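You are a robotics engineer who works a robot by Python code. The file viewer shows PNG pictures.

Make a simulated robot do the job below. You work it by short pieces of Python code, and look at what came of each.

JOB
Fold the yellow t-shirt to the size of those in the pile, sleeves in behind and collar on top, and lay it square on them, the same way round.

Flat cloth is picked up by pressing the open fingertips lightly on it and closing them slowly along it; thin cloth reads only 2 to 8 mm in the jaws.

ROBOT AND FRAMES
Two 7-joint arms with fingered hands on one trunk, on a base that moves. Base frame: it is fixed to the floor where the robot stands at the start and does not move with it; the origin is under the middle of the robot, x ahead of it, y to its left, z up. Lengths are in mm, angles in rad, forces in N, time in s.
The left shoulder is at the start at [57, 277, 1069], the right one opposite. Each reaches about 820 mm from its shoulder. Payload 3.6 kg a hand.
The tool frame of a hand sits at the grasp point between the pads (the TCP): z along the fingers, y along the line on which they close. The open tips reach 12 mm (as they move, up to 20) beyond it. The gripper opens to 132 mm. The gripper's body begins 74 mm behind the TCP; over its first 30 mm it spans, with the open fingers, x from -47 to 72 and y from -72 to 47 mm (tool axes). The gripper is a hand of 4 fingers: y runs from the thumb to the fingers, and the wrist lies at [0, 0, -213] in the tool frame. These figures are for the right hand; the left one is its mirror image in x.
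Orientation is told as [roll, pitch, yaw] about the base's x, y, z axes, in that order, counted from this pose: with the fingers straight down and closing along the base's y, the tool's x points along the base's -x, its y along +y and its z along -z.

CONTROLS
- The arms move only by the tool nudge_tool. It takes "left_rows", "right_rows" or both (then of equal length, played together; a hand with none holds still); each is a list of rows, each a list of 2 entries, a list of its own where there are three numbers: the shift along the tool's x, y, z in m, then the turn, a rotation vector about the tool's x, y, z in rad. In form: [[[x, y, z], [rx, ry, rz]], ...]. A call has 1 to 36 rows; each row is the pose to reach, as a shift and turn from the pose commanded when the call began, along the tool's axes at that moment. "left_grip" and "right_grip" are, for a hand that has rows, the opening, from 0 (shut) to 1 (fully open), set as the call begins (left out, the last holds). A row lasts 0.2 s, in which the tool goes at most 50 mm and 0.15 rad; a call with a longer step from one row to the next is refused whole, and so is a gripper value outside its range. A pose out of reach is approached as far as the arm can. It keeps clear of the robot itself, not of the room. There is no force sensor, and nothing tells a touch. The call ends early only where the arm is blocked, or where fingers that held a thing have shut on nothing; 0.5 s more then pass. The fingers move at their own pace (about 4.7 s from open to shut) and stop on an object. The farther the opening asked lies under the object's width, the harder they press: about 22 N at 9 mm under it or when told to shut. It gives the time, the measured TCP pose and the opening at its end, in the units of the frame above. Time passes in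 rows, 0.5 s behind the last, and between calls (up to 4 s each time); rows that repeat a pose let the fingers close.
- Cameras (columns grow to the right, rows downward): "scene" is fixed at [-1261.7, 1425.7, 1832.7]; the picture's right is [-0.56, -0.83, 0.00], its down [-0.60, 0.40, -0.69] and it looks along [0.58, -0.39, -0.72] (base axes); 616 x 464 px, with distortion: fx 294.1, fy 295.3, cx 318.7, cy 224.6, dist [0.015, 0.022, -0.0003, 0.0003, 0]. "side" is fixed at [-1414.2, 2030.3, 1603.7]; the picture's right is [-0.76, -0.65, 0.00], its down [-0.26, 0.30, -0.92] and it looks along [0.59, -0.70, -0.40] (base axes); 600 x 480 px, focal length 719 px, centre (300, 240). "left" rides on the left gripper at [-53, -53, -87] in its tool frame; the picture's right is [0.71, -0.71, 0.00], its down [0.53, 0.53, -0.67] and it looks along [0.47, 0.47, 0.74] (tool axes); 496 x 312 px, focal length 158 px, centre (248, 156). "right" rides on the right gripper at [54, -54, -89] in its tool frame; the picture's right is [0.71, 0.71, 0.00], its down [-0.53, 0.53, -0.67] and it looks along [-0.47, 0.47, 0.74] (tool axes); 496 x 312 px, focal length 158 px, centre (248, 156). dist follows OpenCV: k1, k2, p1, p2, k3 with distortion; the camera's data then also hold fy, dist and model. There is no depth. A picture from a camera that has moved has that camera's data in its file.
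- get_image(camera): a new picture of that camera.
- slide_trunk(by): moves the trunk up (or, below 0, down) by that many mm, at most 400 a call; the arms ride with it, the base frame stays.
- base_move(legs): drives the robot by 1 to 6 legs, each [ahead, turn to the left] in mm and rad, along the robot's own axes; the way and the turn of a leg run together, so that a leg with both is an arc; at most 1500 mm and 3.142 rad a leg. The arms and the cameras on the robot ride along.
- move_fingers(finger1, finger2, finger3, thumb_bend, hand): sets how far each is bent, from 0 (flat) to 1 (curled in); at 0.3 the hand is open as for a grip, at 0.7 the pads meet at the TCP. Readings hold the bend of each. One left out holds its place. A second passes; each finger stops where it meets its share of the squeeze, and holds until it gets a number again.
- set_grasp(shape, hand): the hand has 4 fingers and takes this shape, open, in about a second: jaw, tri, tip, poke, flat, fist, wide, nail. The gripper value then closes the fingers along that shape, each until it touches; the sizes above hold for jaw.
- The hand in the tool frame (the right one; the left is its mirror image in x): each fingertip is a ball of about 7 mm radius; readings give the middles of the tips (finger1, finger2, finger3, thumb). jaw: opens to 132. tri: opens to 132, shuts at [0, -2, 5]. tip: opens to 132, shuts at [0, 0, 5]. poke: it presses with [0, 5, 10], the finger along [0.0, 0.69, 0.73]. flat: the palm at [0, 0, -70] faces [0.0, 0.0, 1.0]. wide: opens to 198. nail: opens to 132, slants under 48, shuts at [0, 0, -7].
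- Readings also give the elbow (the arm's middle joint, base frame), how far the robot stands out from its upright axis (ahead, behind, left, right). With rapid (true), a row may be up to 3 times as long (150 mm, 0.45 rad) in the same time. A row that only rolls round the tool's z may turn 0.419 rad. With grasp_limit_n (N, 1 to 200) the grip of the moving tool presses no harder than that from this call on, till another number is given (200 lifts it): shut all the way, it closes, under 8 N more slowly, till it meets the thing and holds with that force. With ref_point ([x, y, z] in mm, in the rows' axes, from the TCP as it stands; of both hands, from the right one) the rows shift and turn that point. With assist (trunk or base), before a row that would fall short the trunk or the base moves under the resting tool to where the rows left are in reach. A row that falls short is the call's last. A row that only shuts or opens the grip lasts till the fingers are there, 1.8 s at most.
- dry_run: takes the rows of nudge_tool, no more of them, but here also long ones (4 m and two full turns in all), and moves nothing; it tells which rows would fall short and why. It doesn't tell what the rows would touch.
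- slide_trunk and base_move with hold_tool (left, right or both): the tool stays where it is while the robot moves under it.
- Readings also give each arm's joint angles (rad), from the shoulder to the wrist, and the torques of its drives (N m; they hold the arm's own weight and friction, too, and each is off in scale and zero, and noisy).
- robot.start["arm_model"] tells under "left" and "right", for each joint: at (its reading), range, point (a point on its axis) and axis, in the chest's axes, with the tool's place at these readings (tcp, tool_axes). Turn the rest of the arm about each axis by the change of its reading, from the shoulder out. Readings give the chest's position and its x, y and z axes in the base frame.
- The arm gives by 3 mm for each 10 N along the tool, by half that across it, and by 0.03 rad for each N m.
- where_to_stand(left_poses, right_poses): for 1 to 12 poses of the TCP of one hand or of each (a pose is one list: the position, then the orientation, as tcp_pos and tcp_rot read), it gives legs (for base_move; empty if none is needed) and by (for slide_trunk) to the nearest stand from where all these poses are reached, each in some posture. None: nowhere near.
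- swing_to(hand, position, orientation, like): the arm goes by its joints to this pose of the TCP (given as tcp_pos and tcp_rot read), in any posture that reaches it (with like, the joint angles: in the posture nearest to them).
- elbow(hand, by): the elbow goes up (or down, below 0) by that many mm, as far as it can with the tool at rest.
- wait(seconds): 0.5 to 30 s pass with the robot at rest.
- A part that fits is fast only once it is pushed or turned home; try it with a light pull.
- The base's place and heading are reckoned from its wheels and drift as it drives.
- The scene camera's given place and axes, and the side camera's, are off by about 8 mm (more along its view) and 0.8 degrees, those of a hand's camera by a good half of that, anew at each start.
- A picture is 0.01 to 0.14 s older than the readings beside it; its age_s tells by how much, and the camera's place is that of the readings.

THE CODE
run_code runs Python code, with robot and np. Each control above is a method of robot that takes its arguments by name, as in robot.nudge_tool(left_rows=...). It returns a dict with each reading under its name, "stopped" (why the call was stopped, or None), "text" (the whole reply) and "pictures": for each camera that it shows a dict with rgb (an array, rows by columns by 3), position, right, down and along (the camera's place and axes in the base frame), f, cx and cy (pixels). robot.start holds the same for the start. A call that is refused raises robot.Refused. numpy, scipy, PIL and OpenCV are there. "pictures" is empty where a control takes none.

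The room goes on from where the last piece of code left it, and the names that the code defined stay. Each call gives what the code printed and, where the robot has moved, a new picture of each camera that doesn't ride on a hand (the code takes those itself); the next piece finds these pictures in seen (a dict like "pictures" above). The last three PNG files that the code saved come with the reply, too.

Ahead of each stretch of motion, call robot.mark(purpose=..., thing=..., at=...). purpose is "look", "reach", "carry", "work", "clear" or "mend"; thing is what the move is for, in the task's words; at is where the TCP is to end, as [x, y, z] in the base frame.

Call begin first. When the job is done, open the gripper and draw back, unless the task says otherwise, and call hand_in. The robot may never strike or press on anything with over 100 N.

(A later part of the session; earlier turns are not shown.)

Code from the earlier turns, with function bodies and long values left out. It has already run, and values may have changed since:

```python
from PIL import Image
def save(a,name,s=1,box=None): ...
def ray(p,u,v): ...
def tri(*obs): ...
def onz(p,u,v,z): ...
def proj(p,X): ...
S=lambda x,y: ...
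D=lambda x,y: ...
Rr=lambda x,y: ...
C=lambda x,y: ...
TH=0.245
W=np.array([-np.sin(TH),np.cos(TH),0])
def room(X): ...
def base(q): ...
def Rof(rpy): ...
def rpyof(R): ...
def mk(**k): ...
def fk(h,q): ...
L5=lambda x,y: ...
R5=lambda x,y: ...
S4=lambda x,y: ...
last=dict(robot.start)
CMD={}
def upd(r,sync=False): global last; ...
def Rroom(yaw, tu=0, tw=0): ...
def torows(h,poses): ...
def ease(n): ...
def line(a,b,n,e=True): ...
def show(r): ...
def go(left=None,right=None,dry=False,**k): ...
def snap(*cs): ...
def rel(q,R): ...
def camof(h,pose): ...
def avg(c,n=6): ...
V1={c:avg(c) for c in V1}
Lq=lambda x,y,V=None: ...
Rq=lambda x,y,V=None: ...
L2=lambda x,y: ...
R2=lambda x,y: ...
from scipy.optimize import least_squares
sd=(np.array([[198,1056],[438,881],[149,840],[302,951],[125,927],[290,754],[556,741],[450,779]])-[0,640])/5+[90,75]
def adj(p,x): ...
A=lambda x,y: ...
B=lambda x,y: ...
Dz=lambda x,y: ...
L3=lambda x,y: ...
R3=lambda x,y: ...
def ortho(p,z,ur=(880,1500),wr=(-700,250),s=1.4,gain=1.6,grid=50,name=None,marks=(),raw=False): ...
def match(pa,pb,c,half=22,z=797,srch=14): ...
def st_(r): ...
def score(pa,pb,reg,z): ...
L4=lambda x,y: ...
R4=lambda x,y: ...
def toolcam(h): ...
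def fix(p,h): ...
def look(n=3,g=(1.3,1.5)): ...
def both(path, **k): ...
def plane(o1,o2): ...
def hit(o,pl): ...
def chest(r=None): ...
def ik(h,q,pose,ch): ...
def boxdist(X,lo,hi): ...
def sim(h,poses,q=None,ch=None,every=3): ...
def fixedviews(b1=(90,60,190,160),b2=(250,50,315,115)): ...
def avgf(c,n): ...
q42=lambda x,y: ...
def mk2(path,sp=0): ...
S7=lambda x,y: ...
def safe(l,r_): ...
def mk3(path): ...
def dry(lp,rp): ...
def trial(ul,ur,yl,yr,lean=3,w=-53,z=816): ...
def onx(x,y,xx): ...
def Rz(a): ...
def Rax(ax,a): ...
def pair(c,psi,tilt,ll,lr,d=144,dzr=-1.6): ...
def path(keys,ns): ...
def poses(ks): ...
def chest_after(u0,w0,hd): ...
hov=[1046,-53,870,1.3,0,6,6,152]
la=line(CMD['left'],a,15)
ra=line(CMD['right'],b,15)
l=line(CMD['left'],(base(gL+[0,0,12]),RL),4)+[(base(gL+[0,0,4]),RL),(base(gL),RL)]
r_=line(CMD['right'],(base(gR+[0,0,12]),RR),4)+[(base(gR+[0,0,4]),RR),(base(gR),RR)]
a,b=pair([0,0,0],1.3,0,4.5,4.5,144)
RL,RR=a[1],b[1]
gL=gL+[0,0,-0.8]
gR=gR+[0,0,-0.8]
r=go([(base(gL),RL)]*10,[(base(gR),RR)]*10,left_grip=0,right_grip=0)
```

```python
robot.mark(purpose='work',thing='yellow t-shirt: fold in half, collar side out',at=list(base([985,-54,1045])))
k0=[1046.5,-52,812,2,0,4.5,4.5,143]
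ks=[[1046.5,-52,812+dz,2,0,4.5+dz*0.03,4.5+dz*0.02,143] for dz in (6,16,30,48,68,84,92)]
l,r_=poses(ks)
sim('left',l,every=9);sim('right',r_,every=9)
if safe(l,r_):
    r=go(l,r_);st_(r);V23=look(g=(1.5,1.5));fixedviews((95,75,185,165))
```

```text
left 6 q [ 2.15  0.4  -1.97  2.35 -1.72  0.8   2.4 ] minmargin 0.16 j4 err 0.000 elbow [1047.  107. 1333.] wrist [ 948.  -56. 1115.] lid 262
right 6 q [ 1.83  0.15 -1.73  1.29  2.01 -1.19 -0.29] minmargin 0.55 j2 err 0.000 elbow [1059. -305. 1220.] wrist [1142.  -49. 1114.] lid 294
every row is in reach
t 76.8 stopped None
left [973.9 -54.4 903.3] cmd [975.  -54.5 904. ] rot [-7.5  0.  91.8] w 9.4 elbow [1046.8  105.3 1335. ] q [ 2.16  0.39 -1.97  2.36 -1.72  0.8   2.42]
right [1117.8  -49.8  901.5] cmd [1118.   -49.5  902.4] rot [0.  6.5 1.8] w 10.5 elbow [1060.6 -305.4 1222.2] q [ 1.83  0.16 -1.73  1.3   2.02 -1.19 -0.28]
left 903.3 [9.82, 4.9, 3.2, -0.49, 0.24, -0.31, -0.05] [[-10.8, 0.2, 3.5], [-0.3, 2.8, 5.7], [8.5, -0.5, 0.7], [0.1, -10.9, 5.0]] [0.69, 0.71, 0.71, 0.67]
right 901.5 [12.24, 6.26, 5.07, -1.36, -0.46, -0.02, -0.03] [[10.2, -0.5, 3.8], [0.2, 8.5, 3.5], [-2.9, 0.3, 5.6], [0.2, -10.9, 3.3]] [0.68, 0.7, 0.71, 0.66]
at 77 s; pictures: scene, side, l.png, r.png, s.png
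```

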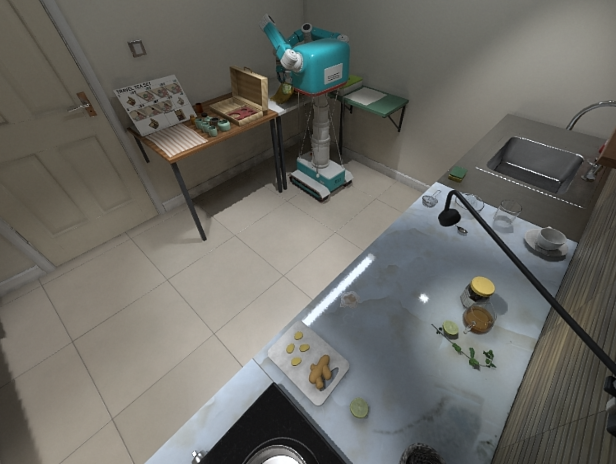

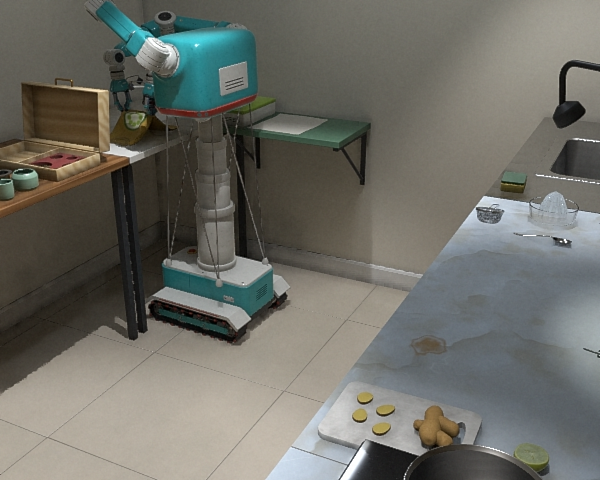

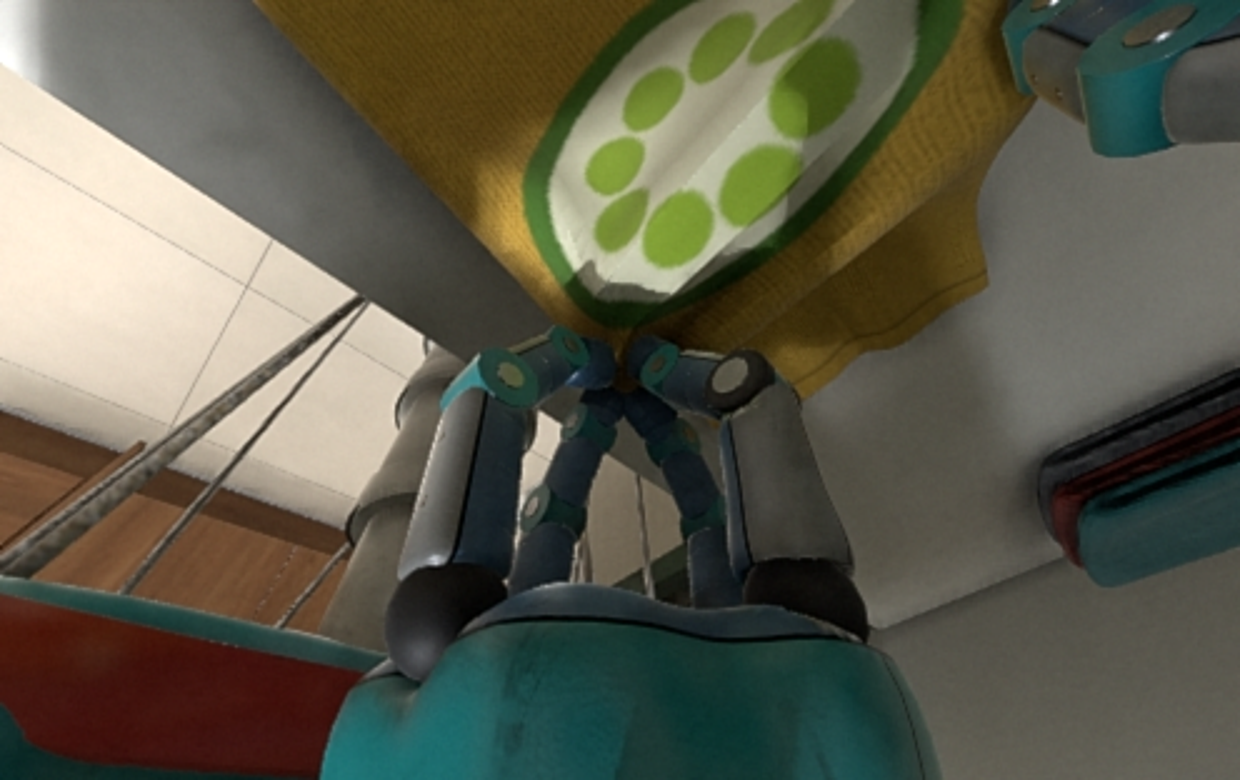

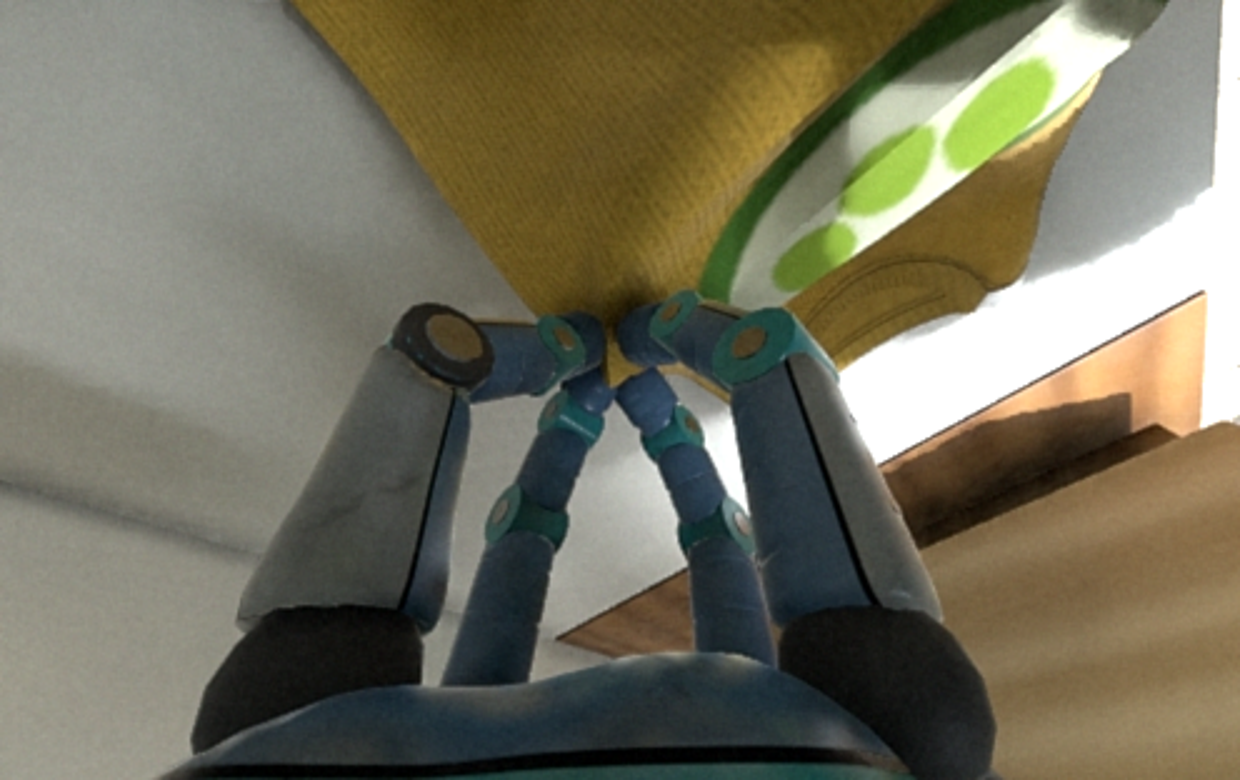

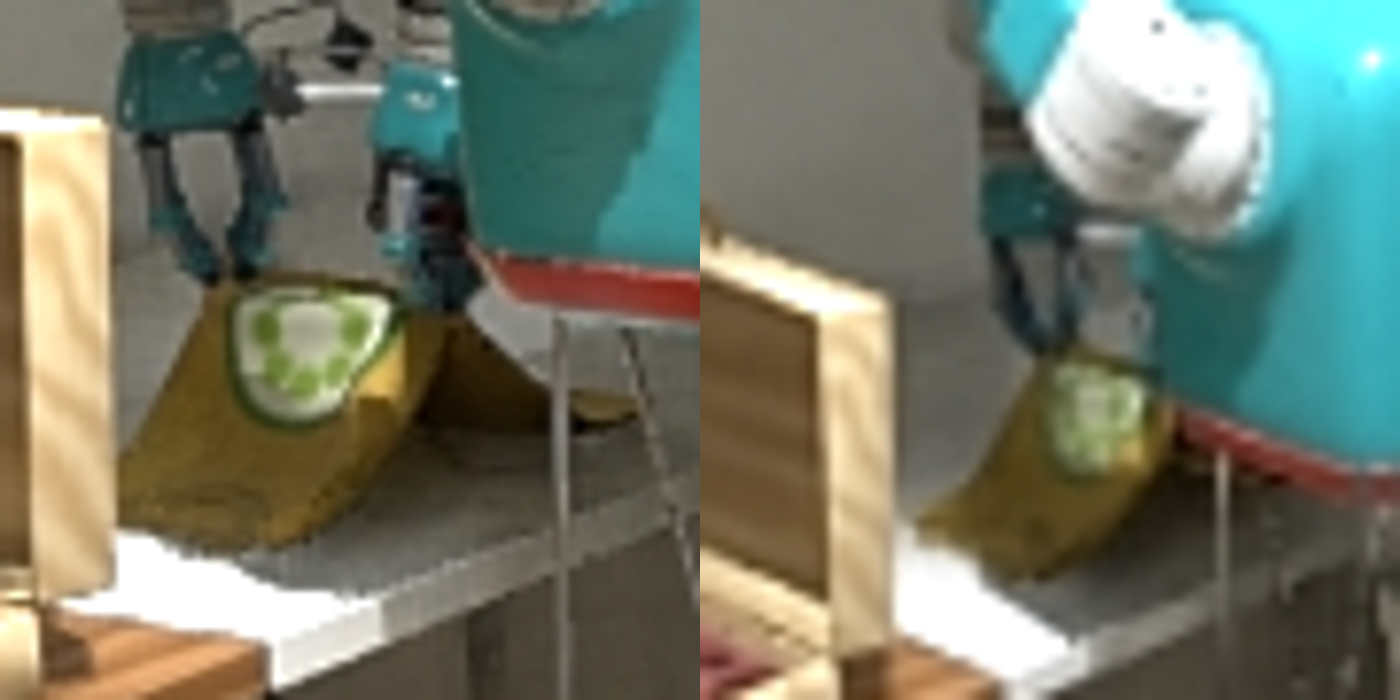

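```python
ks=[[1046.5+du,-52,812+dz,2,0,7.3+(dz-92)*0.01,6.3,143] for du,dz in [(0,102),(0,120),(1,140),(2,160),(4,178),(6,194),(8,208),(11,221),(14,233),(17,242),(19,247)]]
l,r_=poses(ks)
sim('left',l,every=4);sim('right',r_,every=4)
if safe(l,r_):
    r=go(l,r_);st_(r);V24=look(g=(1.5,1.5));fixedviews((85,55,185,155),(250,48,315,113))
```

```text
left 3 q [ 2.29  0.54 -1.86  2.39 -1.44  0.84  2.2 ] minmargin 0.13 j4 err 0.000 elbow [1018.  140. 1384.] wrist [ 948.  -56. 1183.] lid 287
left 7 q [ 2.36  0.69 -1.76  2.35 -1.2   0.96  1.99] minmargin 0.17 j4 err 0.000 elbow [ 996.  178. 1409.] wrist [ 954.  -56. 1244.] lid 301
left 10 q [ 2.38  0.74 -1.72  2.31 -1.12  1.02  1.9 ] minmargin 0.21 j4 err 0.000 elbow [ 988.  193. 1415.] wrist [ 961.  -56. 1269.] lid 304
right 3 q [ 1.93  0.22 -1.65  1.31  2.09 -1.29 -0.3 ] minmargin 0.62 j2 err 0.000 elbow [1054. -313. 1259.] wrist [1143.  -49. 1182.] lid 294
right 7 q [ 2.01  0.25 -1.59  1.25  2.15 -1.41 -0.34] minmargin 0.60 j6 err 0.000 elbow [1046. -314. 1287.] wrist [1152.  -49. 1243.] lid 295
right 10 q [ 2.04  0.25 -1.57  1.18  2.18 -1.47 -0.38] minmargin 0.54 j6 err 0.000 elbow [1042. -312. 1296.] wrist [1160.  -49. 1269.] lid 299
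every row is in reach
t 79.5 stopped None
left [ 992.   -54.2 1058.6] cmd [ 994.   -54.5 1059. ] rot [-9.   0.2 92. ] w 9.4 elbow [ 986.5  194.4 1416. ] q [ 2.38  0.74 -1.72  2.32 -1.12  1.02  1.91]
right [1136.4  -49.4 1056.9] cmd [1137.   -49.5 1057.4] rot [0.  6.4 1.8] w 10.5 elbow [1041.3 -312.  1296.8] q [ 2.04  0.25 -1.57  1.18  2.18 -1.47 -0.38]
left 1058.6 [8.38, 2.98, 3.08, -2.45, 0.14, -0.12, 0.03] [[-10.8, 0.2, 3.5], [-0.3, 2.8, 5.7], [8.5, -0.5, 0.7], [0.1, -10.9, 5.0]] [0.69, 0.71, 0.71, 0.67]
right 1056.9 [11.75, 7.13, 4.75, -1.62, -0.51, 0.08, -0.01] [[10.2, -0.5, 3.8], [0.2, 8.5, 3.5], [-2.9, 0.3, 5.6], [0.2, -10.9, 3.3]] [0.68, 0.7, 0.71, 0.66]
at 81 s; pictures: scene, side, l.png, r.png, s.png
```

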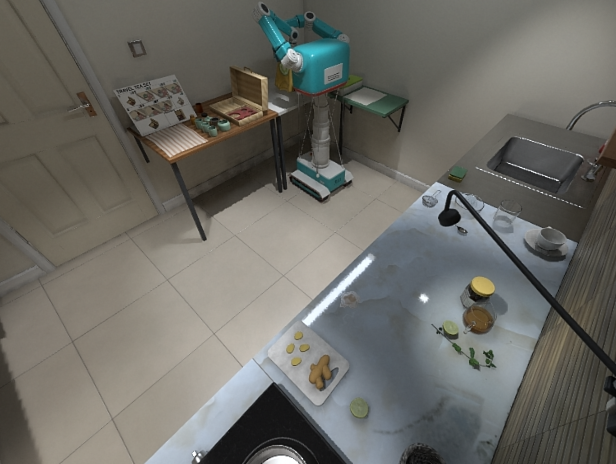

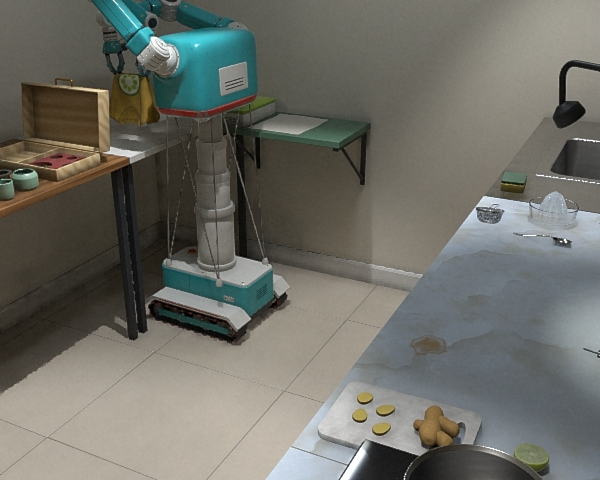

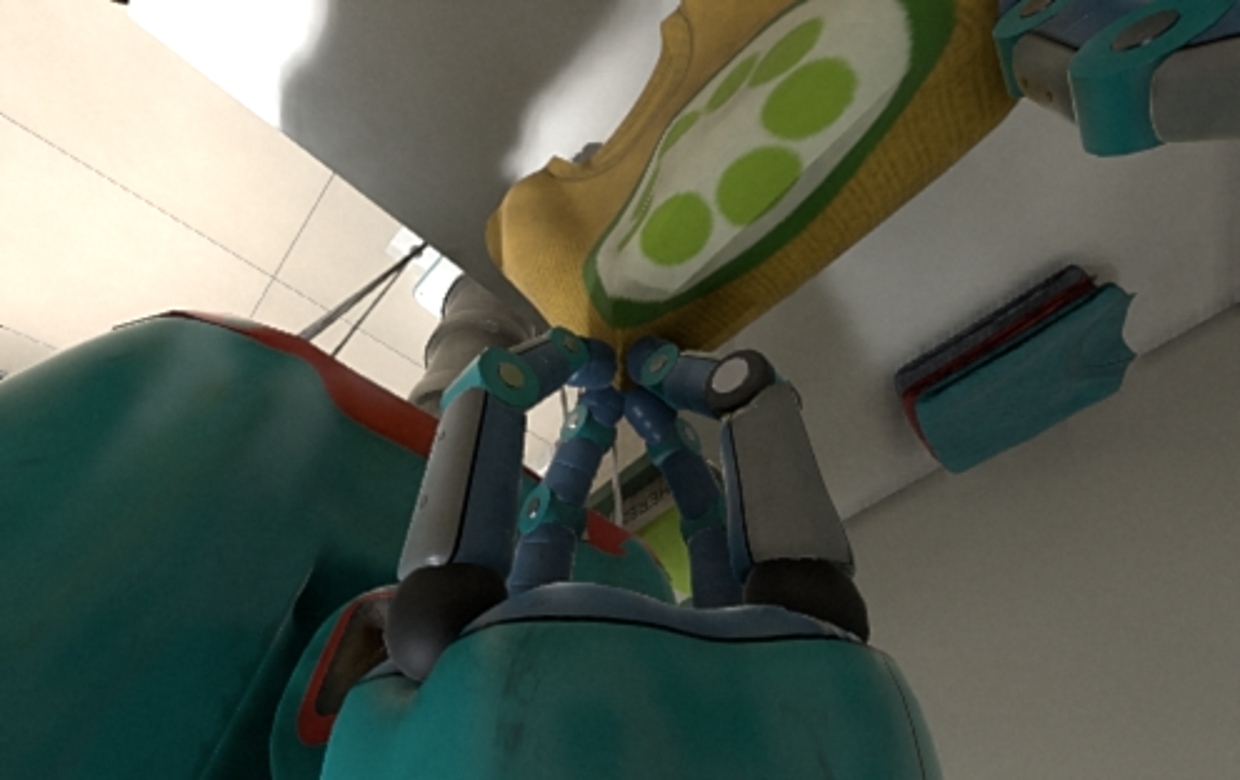

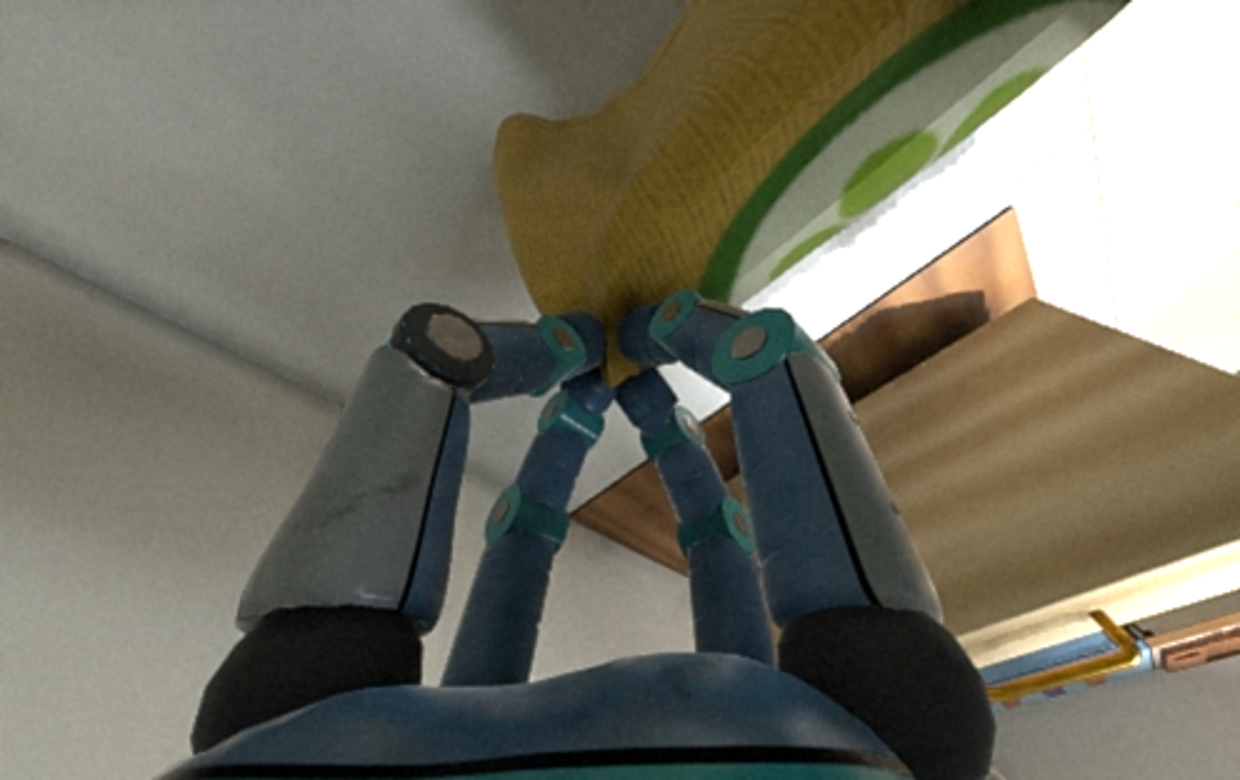

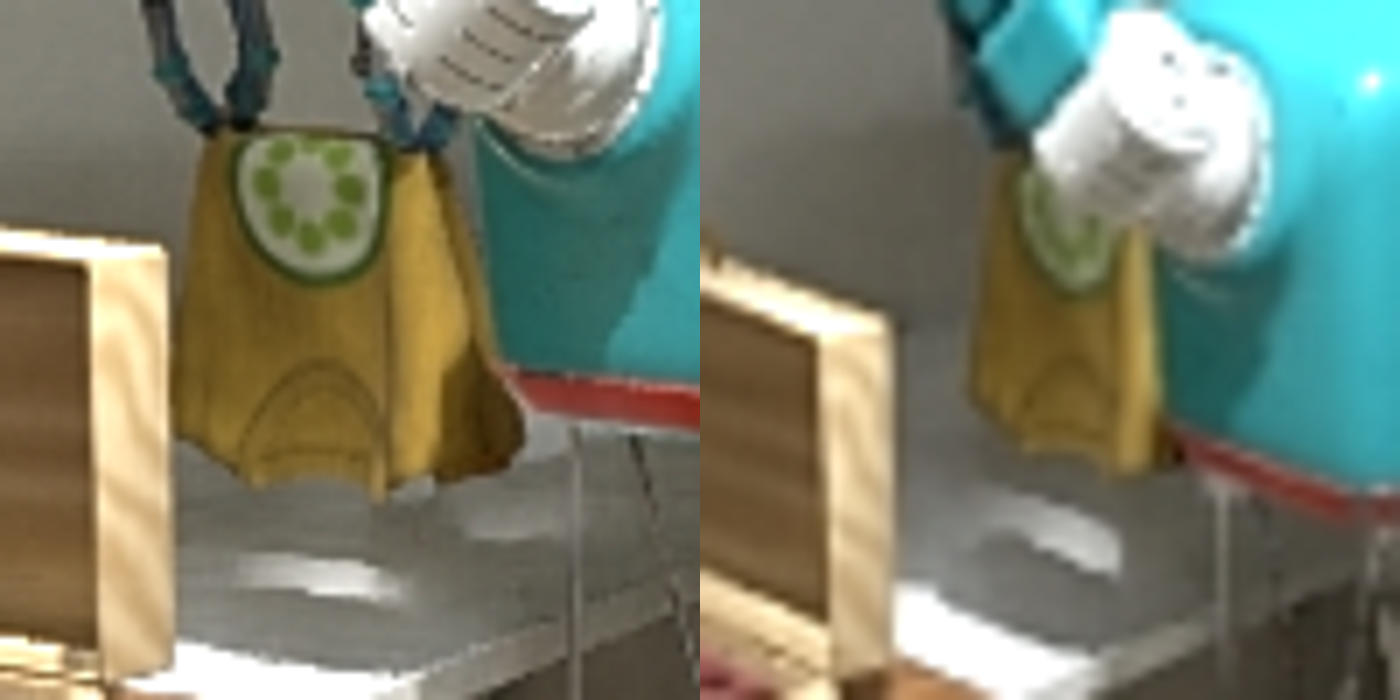

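```python
# recalibrate side camera with the true table height
KP2=np.array([[883,221,799],[1013,-277,800],[1343,-274,800],[973,-29,800],[1176,-11,800]])
f=lambda x:np.r_[(proj(adj(V1['side'],x),base(KP2))-sd[:5]).ravel(),x[:3]/0.014,x[3:]/8]
s=least_squares(f,np.zeros(6));print(s.fun.round(1));sD=adj(V1['side'],s.x)
S7=lambda x,y:(sD,85+x/7,55+y/7);pL=V24['left'];pR=V24['right']
for n,o in dict(neartip=[S7(380,500),(pL,555/2.5,156/2.5)],fartip=[S7(258,490),(pL,661/2.5,22/2.5)]).items():
    X,e=tri(*o);print(n,room(X),e)
print('ridge in side',(proj(sD,base([[992,-54,1054],[1136,-49,1054]]))-[85,55])*7)
for z in (840,860):
    print(z,'collar half near outline',[room(onz(pL,x/2.5,y/2.5,z)) for x,y in [(520,180),(490,215),(487,245)]])
    print(z,'hem half far outline',[room(onz(pR,x/2.5,y/2.5,z)) for x,y in [(690,0),(640,80),(590,115),(515,113),(496,150)]])
b=avgf('side',12);save(np.clip(255*(b/170)**0.9,0,255).astype(np.uint8),'s.png',14,(100,66,170,140))
```

```text
[ 1.3 -1.8  1.2  0.2  0.2  0.5  1.6  0.5 -4.2  0.6 -0.1  0.2  0.2 -0.3
 -0.2  0.5]
neartip [1010.2   -5.   849.8] [3.8, 3.8]
fartip [1104.7   -5.1  844. ] [1.5, 1.5]
ridge in side [[433.92681152 139.97602277]
 [232.43162826 120.44606559]]
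840 collar half near outline [array([ 9.78e+02, -4.00e-01,  8.40e+02]), array([9.446e+02, 5.000e-01, 8.400e+02]), array([925.6, -10.5, 840. ])]
840 hem half far outline [array([1028.6,  -80. ,  840. ]), array([1072. ,  -73.2,  840. ]), array([1106.3,  -82. ,  840. ]), array([1138.7, -114.6,  840. ]), array([1163.2, -111. ,  840. ])]
860 collar half near outline [array([981.4,  -0. , 860. ]), array([9.502e+02, 9.000e-01, 8.600e+02]), array([932.2,  -9.5, 860. ])]
860 hem half far outline [array([1033.3,  -81.1,  860. ]), array([1073.7,  -74.8,  860. ]), array([1105.7,  -83. ,  860. ]), array([1136. , -113.4,  860. ]), array([1158.8, -110.1,  860. ])]
at 85 s; pictures: s.png
```

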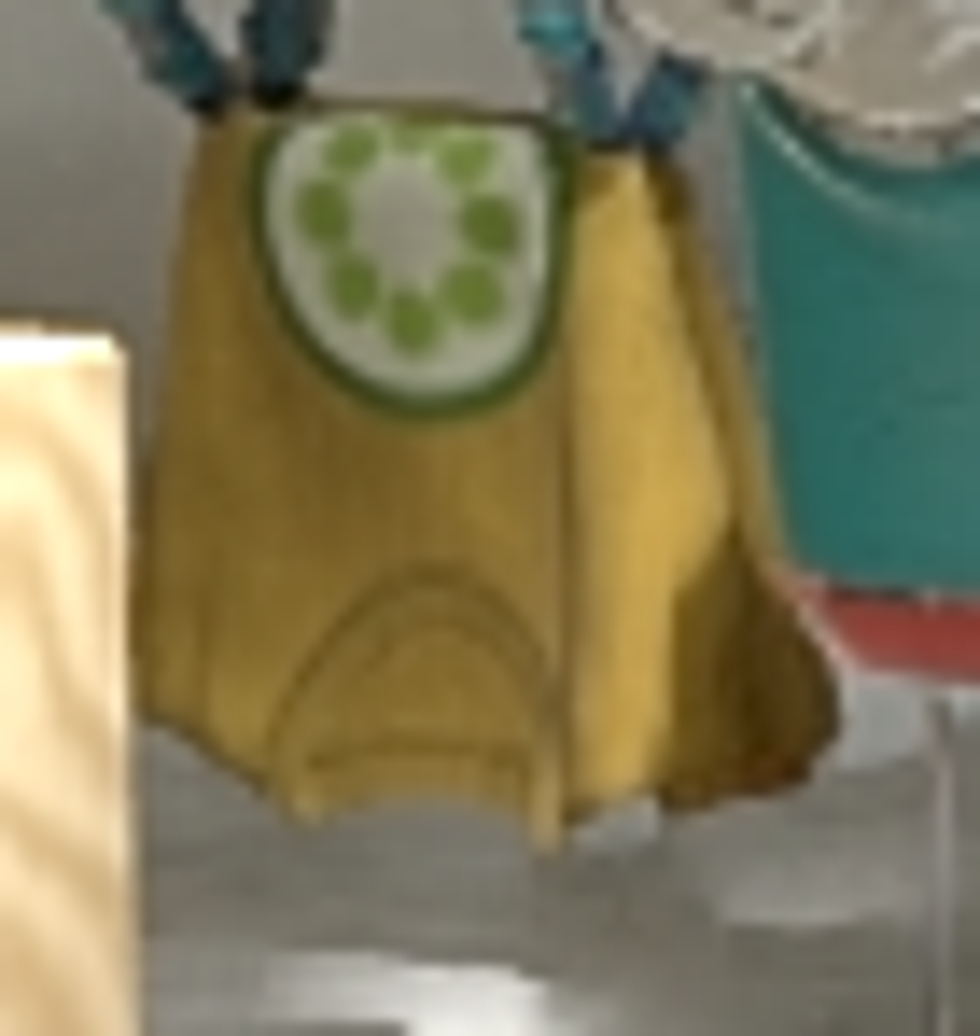

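```python
S14=lambda x,y:(sD,100+x/14,66+y/14)
for q in [(840,710),(800,780),(665,800),(650,790),(570,820),(725,490),(130,700),(630,170)]:
    print(q,[hit(S14(*q),(W,base([0,ww,0]))) for ww in (-10,-50,-100)])
V25=look(8,g=(1.5,1.5))
a=avgf('left',12);save(np.clip(255*(a/140)**0.9,0,255).astype(np.uint8),'c.png',8,(170,0,310,150))
c=avgf('scene',12);save(np.clip(255*(c/170)**0.9,0,255).astype(np.uint8),'s.png',22,(268,55,303,100))
print(room(V25['left']['position']))
```

```text
(840, 710) [array([908.7, -10. , 900.3]), array([939.6, -50. , 888.1]), array([ 978.1, -100. ,  872.9])]
(800, 780) [array([925.1, -10. , 877.7]), array([956.2, -50. , 865.2]), array([ 995.2, -100. ,  849.4])]
(665, 800) [array([975., -10., 866.]), array([1007. ,  -50. ,  853.2]), array([1047. , -100. ,  837.3])]
(650, 790) [array([980.2, -10. , 868.4]), array([1012.3,  -50. ,  855.7]), array([1052.4, -100. ,  839.7])]
(570, 820) [array([1010.9,  -10. ,  855.8]), array([1043.5,  -50. ,  842.9]), array([1084.2, -100. ,  826.7])]
(725, 490) [array([943.9, -10. , 960.9]), array([975.4, -50. , 949.8]), array([1014.7, -100. ,  935.9])]
(130, 700) [array([1174.1,  -10. ,  873.7]), array([1209.5,  -50. ,  861.1]), array([1253.8, -100. ,  845.3])]
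(630, 170) [array([ 968.6,  -10. , 1050.7]), array([1000.5,  -50. , 1041.1]), array([1040.4, -100. , 1029.1])]
[1032.5    6.3 1157.2]
at 92 s; pictures: r.png, c.png, s.png
```

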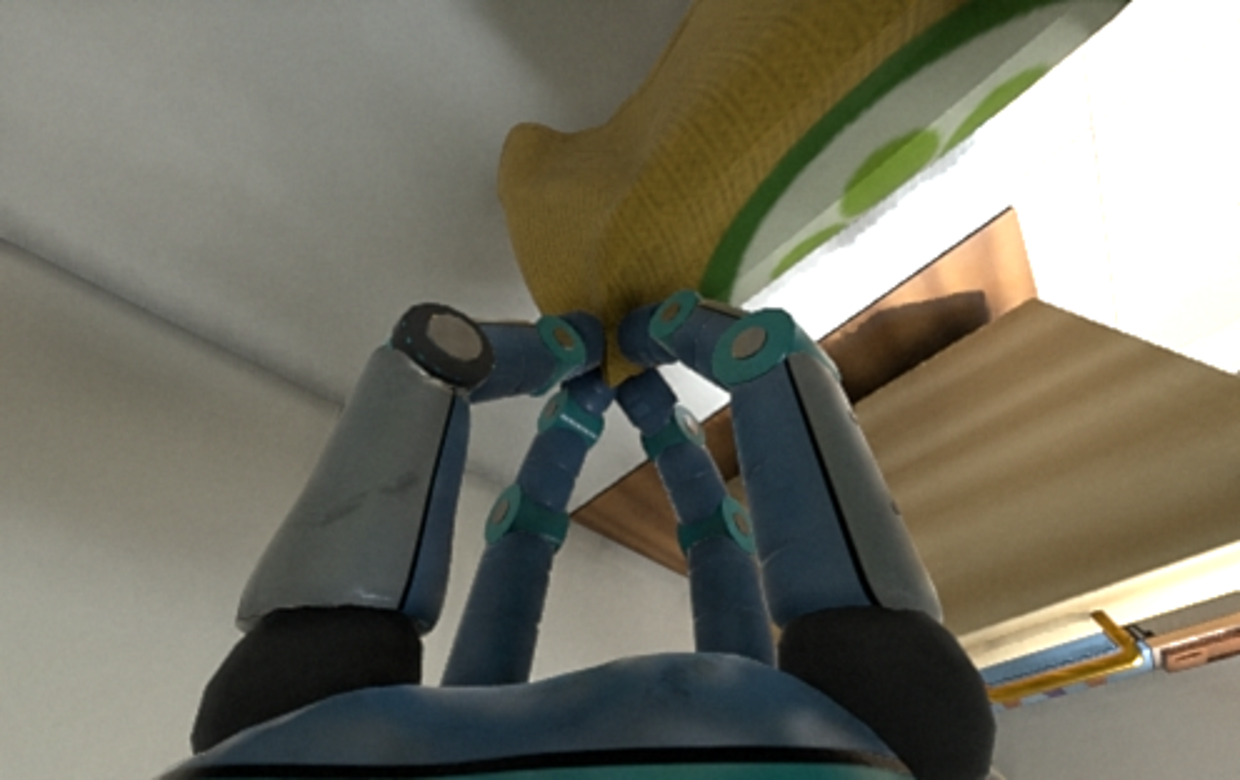

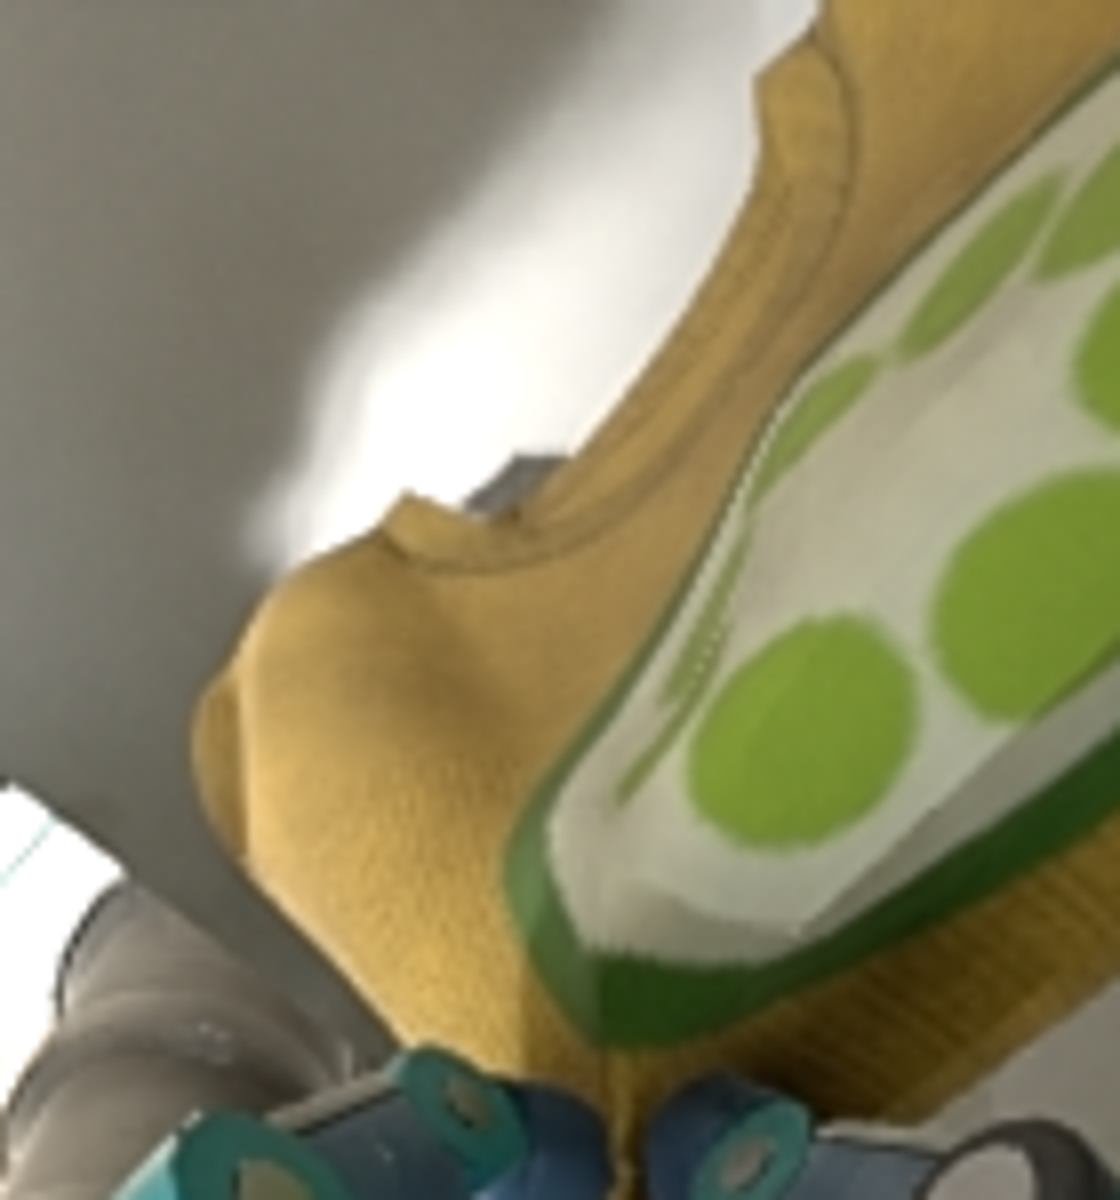

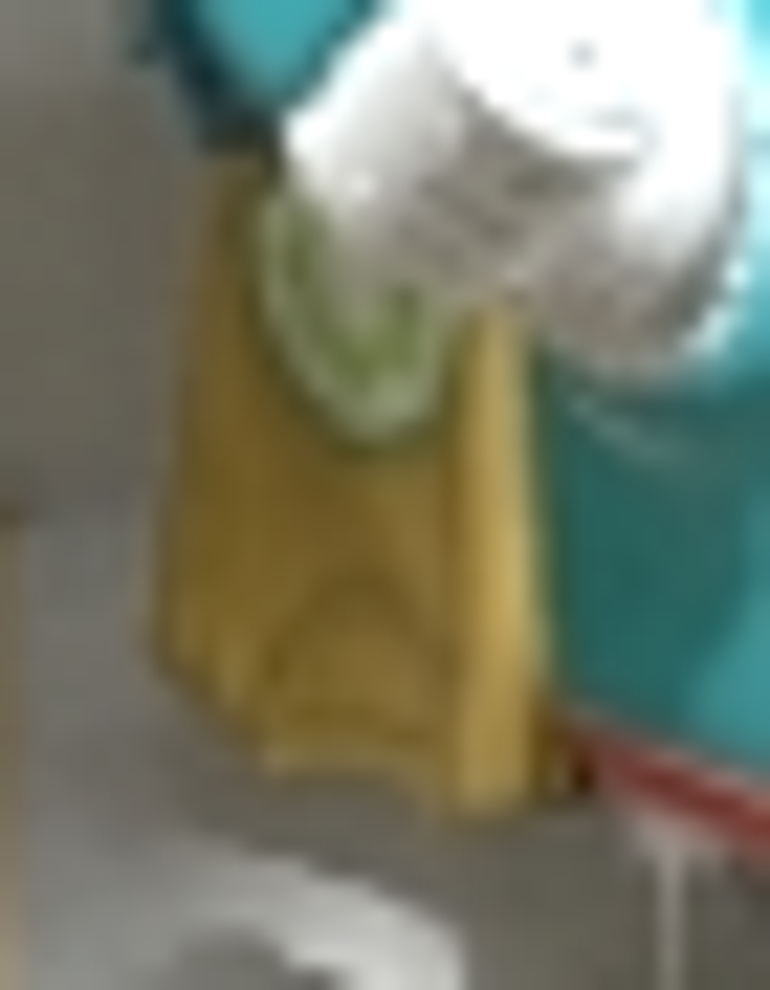

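```python
def smooth(keys,n):
    from scipy.interpolate import CubicSpline
    keys=np.array(keys,float);cs=CubicSpline(np.linspace(0,1,len(keys)),keys,bc_type='natural');t=np.arange(1,n+1)/n
    return list(cs(3*t*t-2*t**3))
kc=[1065.5,-52,1059,2,0,8.85,6.3,143]
kA=[1195,-205,1105,-65,25,20,2,143]
ksC=smooth([kc,[1135,-115,1092,-32,11,14,4,143],kA],18)
l,r_=poses(ksC)
ql=sim('left',l,every=6);qr=sim('right',r_,every=6)
hd0=last['robot x, y, heading'][2]-TH
leg=[-26,-0.41]
mid=hd0+leg[1]/2;u1,w1=724+leg[0]*np.cos(mid),-110+leg[0]*np.sin(mid);print(u1,w1,hd0+leg[1],'cable u',u1+184*np.cos(np.radians(51.6)+hd0+leg[1]))
ch2,Rd,p_old,p_new=chest_after(u1,w1,hd0+leg[1])
cen=room(p_new+Rd@(base(kA[:3])-p_old));print(cen)
K=[[*cen,-65+np.degrees(leg[1]),25,20,2,143],[1340,-539,1095,-91,58,38,0,143],[1230,-539,975,-91,45,32,-2,143],[1120,-537,882,-91,20,22,-6,143]]
l2,r2=poses(path(K,[9,6,6]))
sim('left',l2,ql,ch2);sim('right',r2,qr,ch2);
safe(l,r_)
```

```text
left 5 q [ 2.34  0.73 -1.69  2.18 -1.15  1.15  1.51] minmargin 0.33 j4 err 0.000 elbow [ 996.  193. 1407.] wrist [ 988.  -70. 1286.] lid 318
left 11 q [ 2.28  0.66 -1.67  1.98 -1.37  1.19  0.88] minmargin 0.54 j4 err 0.000 elbow [1012.  174. 1391.] wrist [1030.  -98. 1294.] lid 317
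left 17 q [ 2.23  0.61 -1.68  1.87 -1.55  1.09  0.58] minmargin 0.64 j4 err 0.000 elbow [1025.  163. 1376.] wrist [1057. -110. 1286.] lid 307
right 5 q [ 2.02  0.47 -1.6   1.32  2.19 -1.36 -0.17] minmargin 0.65 j6 err 0.000 elbow [1044. -378. 1312.] wrist [1184. -126. 1288.] lid 362
right 11 q [ 2.06  0.87 -1.72  1.66  2.07 -1.07  0.32] minmargin 0.80 j5 err 0.000 elbow [1007. -494. 1342.] wrist [1173. -260. 1301.] lid 480
right 17 q [ 2.13  1.04 -1.84  1.84  1.88 -0.93  0.66] minmargin 0.67 j4 err 0.000 elbow [ 972. -538. 1355.] wrist [1147. -314. 1296.] lid 538
698.7267855232549 -103.8955237724729 -0.44199999999999995 cable u 863.7154676657685
[1092.8 -378.7 1105. ]
left 2 q [ 2.15  0.53 -1.77  1.66 -1.8   0.97  0.48] minmargin 0.79 j3 err 0.000 elbow [1093.    4. 1350.] wrist [1061. -269. 1256.] lid 362
left 5 q [ 2.04  0.42 -1.84  1.35 -2.02  0.79  0.37] minmargin 0.72 j3 err 0.000 elbow [1101.  -26. 1308.] wrist [1126. -301. 1221.] lid 354
left 8 q [ 1.89  0.23 -1.88  0.83 -2.08  0.51  0.12] minmargin 0.63 j2 err 0.000 elbow [1095.  -71. 1241.] wrist [1201. -334. 1184.] lid 355
left 11 q [ 1.87  0.21 -1.88  1.01 -2.17  0.64  0.35] minmargin 0.61 j2 err 0.000 elbow [1093.  -75. 1236.] wrist [1152. -343. 1144.] lid 356
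left 14 q [ 1.84  0.14 -1.87  1.09 -2.18  0.74  0.48] minmargin 0.55 j2 err 0.000 elbow [1086.  -87. 1217.] wrist [1106. -352. 1103.] lid 360
left 17 q [ 1.79  0.08 -1.81  1.07 -1.95  0.81  0.41] minmargin 0.48 j2 err 0.000 elbow [1075. -100. 1199.] wrist [1076. -368. 1088.] lid 365
left 20 q [ 1.72 -0.01 -1.74  0.98 -1.75  0.87  0.3 ] minmargin 0.39 j2 err 0.000 elbow [1062. -114. 1169.] wrist [1055. -385. 1068.] lid 369
right 2 q [ 2.01  0.98 -1.84  1.6   1.78 -0.76  0.55] minmargin 0.72 j3 err 0.000 elbow [ 781. -599. 1326.] wrist [1051. -510. 1272.] lid 755
right 5 q [ 1.85  0.87 -1.79  1.26  1.77 -0.59  0.37] minmargin 0.78 j3 err 0.000 elbow [ 817. -594. 1284.] wrist [1102. -559. 1242.] lid 806
right 8 q [ 1.65  0.61 -1.54  0.67  1.95 -0.52 -0.12] minmargin 0.63 j4 err 0.000 elbow [ 873. -557. 1211.] wrist [1158. -607. 1206.] lid 814
right 11 q [ 1.68  0.79 -1.78  1.07  1.77 -0.42  0.25] minmargin 0.78 j3 err 0.000 elbow [ 835. -596. 1230.] wrist [1117. -604. 1166.] lid 852
right 14 q [ 1.71  0.88 -1.96  1.3   1.59 -0.36  0.52] minmargin 0.61 j3 err 0.000 elbow [ 814. -612. 1241.] wrist [1078. -600. 1124.] lid 847
right 17 q [ 1.73  0.91 -2.02  1.41  1.62 -0.51  0.52] minmargin 0.54 j3 err 0.000 elbow [ 807. -617. 1245.] wrist [1060. -593. 1106.] lid 838
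right 20 q [ 1.72  0.9  -2.08  1.47  1.66 -0.65  0.51] minmargin 0.48 j3 err 0.000 elbow [ 808. -617. 1240.] wrist [1047. -585. 1079.] lid 830
every row is in reach
at 96 s; pictures: scene, side
```

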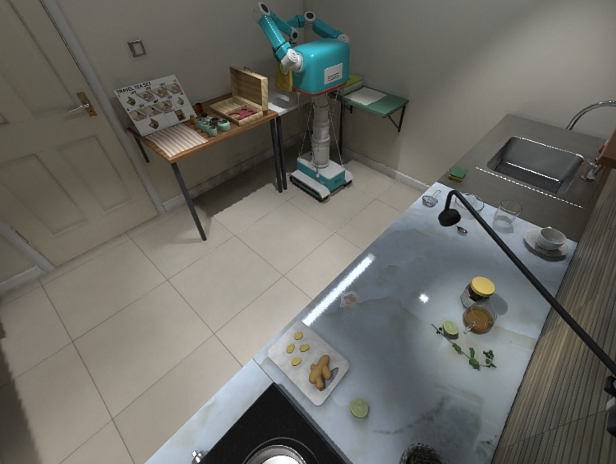

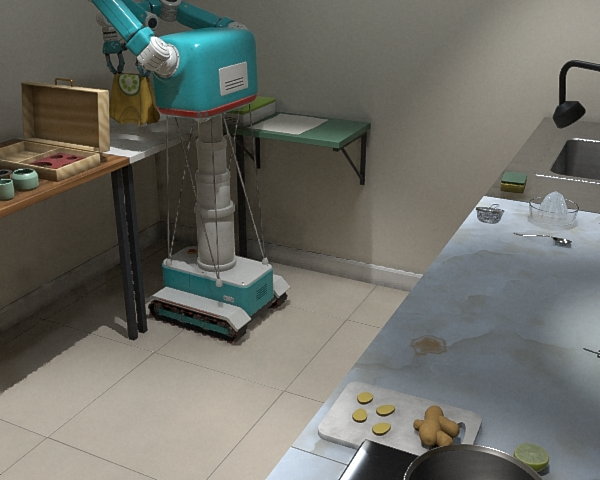

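```python
robot.mark(purpose='carry',thing='folded yellow t-shirt onto the pile',at=list(base([1120,-465,882])))
r=go(l,r_);st_(r)
print(r['stands out'])
if not r['stopped']:
    el=p_new+Rd@(np.array(r['right_elbow'])-p_old);print('elbow after turn',room(el))
    if room(el)[1]>-600:
        r=robot.base_move(legs=[leg]);upd(r,True);show(r);print(r['robot x, y, heading'],room([*r['robot x, y, heading'][:2],0]),r['robot x, y, heading'][2]-TH)
V26=look(2,g=(1.5,1.8))
```

```text
t 100.3 stopped None
left [1163.3 -140.  1104.5] cmd [1164.8 -140.2 1105. ] rot [-20.3 -25.1  25.2] w 9.0 elbow [1024.4  164.2 1377.1] q [ 2.23  0.62 -1.67  1.88 -1.55  1.1   0.59]
right [1225.1 -269.8 1102.3] cmd [1225.2 -269.8 1103.4] rot [ 25.    1.8 -63.9] w 9.8 elbow [ 971.1 -538.6 1355.1] q [ 2.13  1.05 -1.84  1.84  1.88 -0.94  0.65]
left 1104.5 [11.67, 5.81, 3.83, -3.21, -0.24, 0.24, -0.04] [[-10.3, -0.2, 1.4], [-0.3, 2.8, 5.7], [7.7, -0.4, 0.9], [-0.1, -9.9, 4.8]] [0.7, 0.71, 0.72, 0.67]
right 1102.3 [10.52, 2.8, 5.23, -2.17, -0.41, -0.02, -0.02] [[10.2, -0.5, 3.8], [0.2, 8.5, 3.5], [-4.2, 0.1, 6.2], [0.2, -8.9, 2.9]] [0.69, 0.7, 0.71, 0.67]
[540.0, 260.0, 350.0, 490.0]
elbow after turn [ 754.6 -595.4 1355.1]
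t 102.6 stopped None
left [1092.6 -294.3 1105.2] cmd [1092.6 -294.3 1105.2] rot [-20.3 -25.    0.4] w 9.0 elbow [1091.4   41.4 1377. ] q [ 2.23  0.62 -1.67  1.88 -1.55  1.09  0.58]
right [1095.3 -437.3 1102.8] cmd [1095.3 -437.3 1102.8] rot [ 24.9   1.8 -88.8] w 9.8 elbow [ 754.3 -577.1 1354.8] q [ 2.14  1.05 -1.84  1.84  1.88 -0.94  0.66]
[708.8, 83.2, -0.215] [707.8 -91.2   0. ] -0.45999999999999996
at 103 s; pictures: scene, side, l.png, r.png
```

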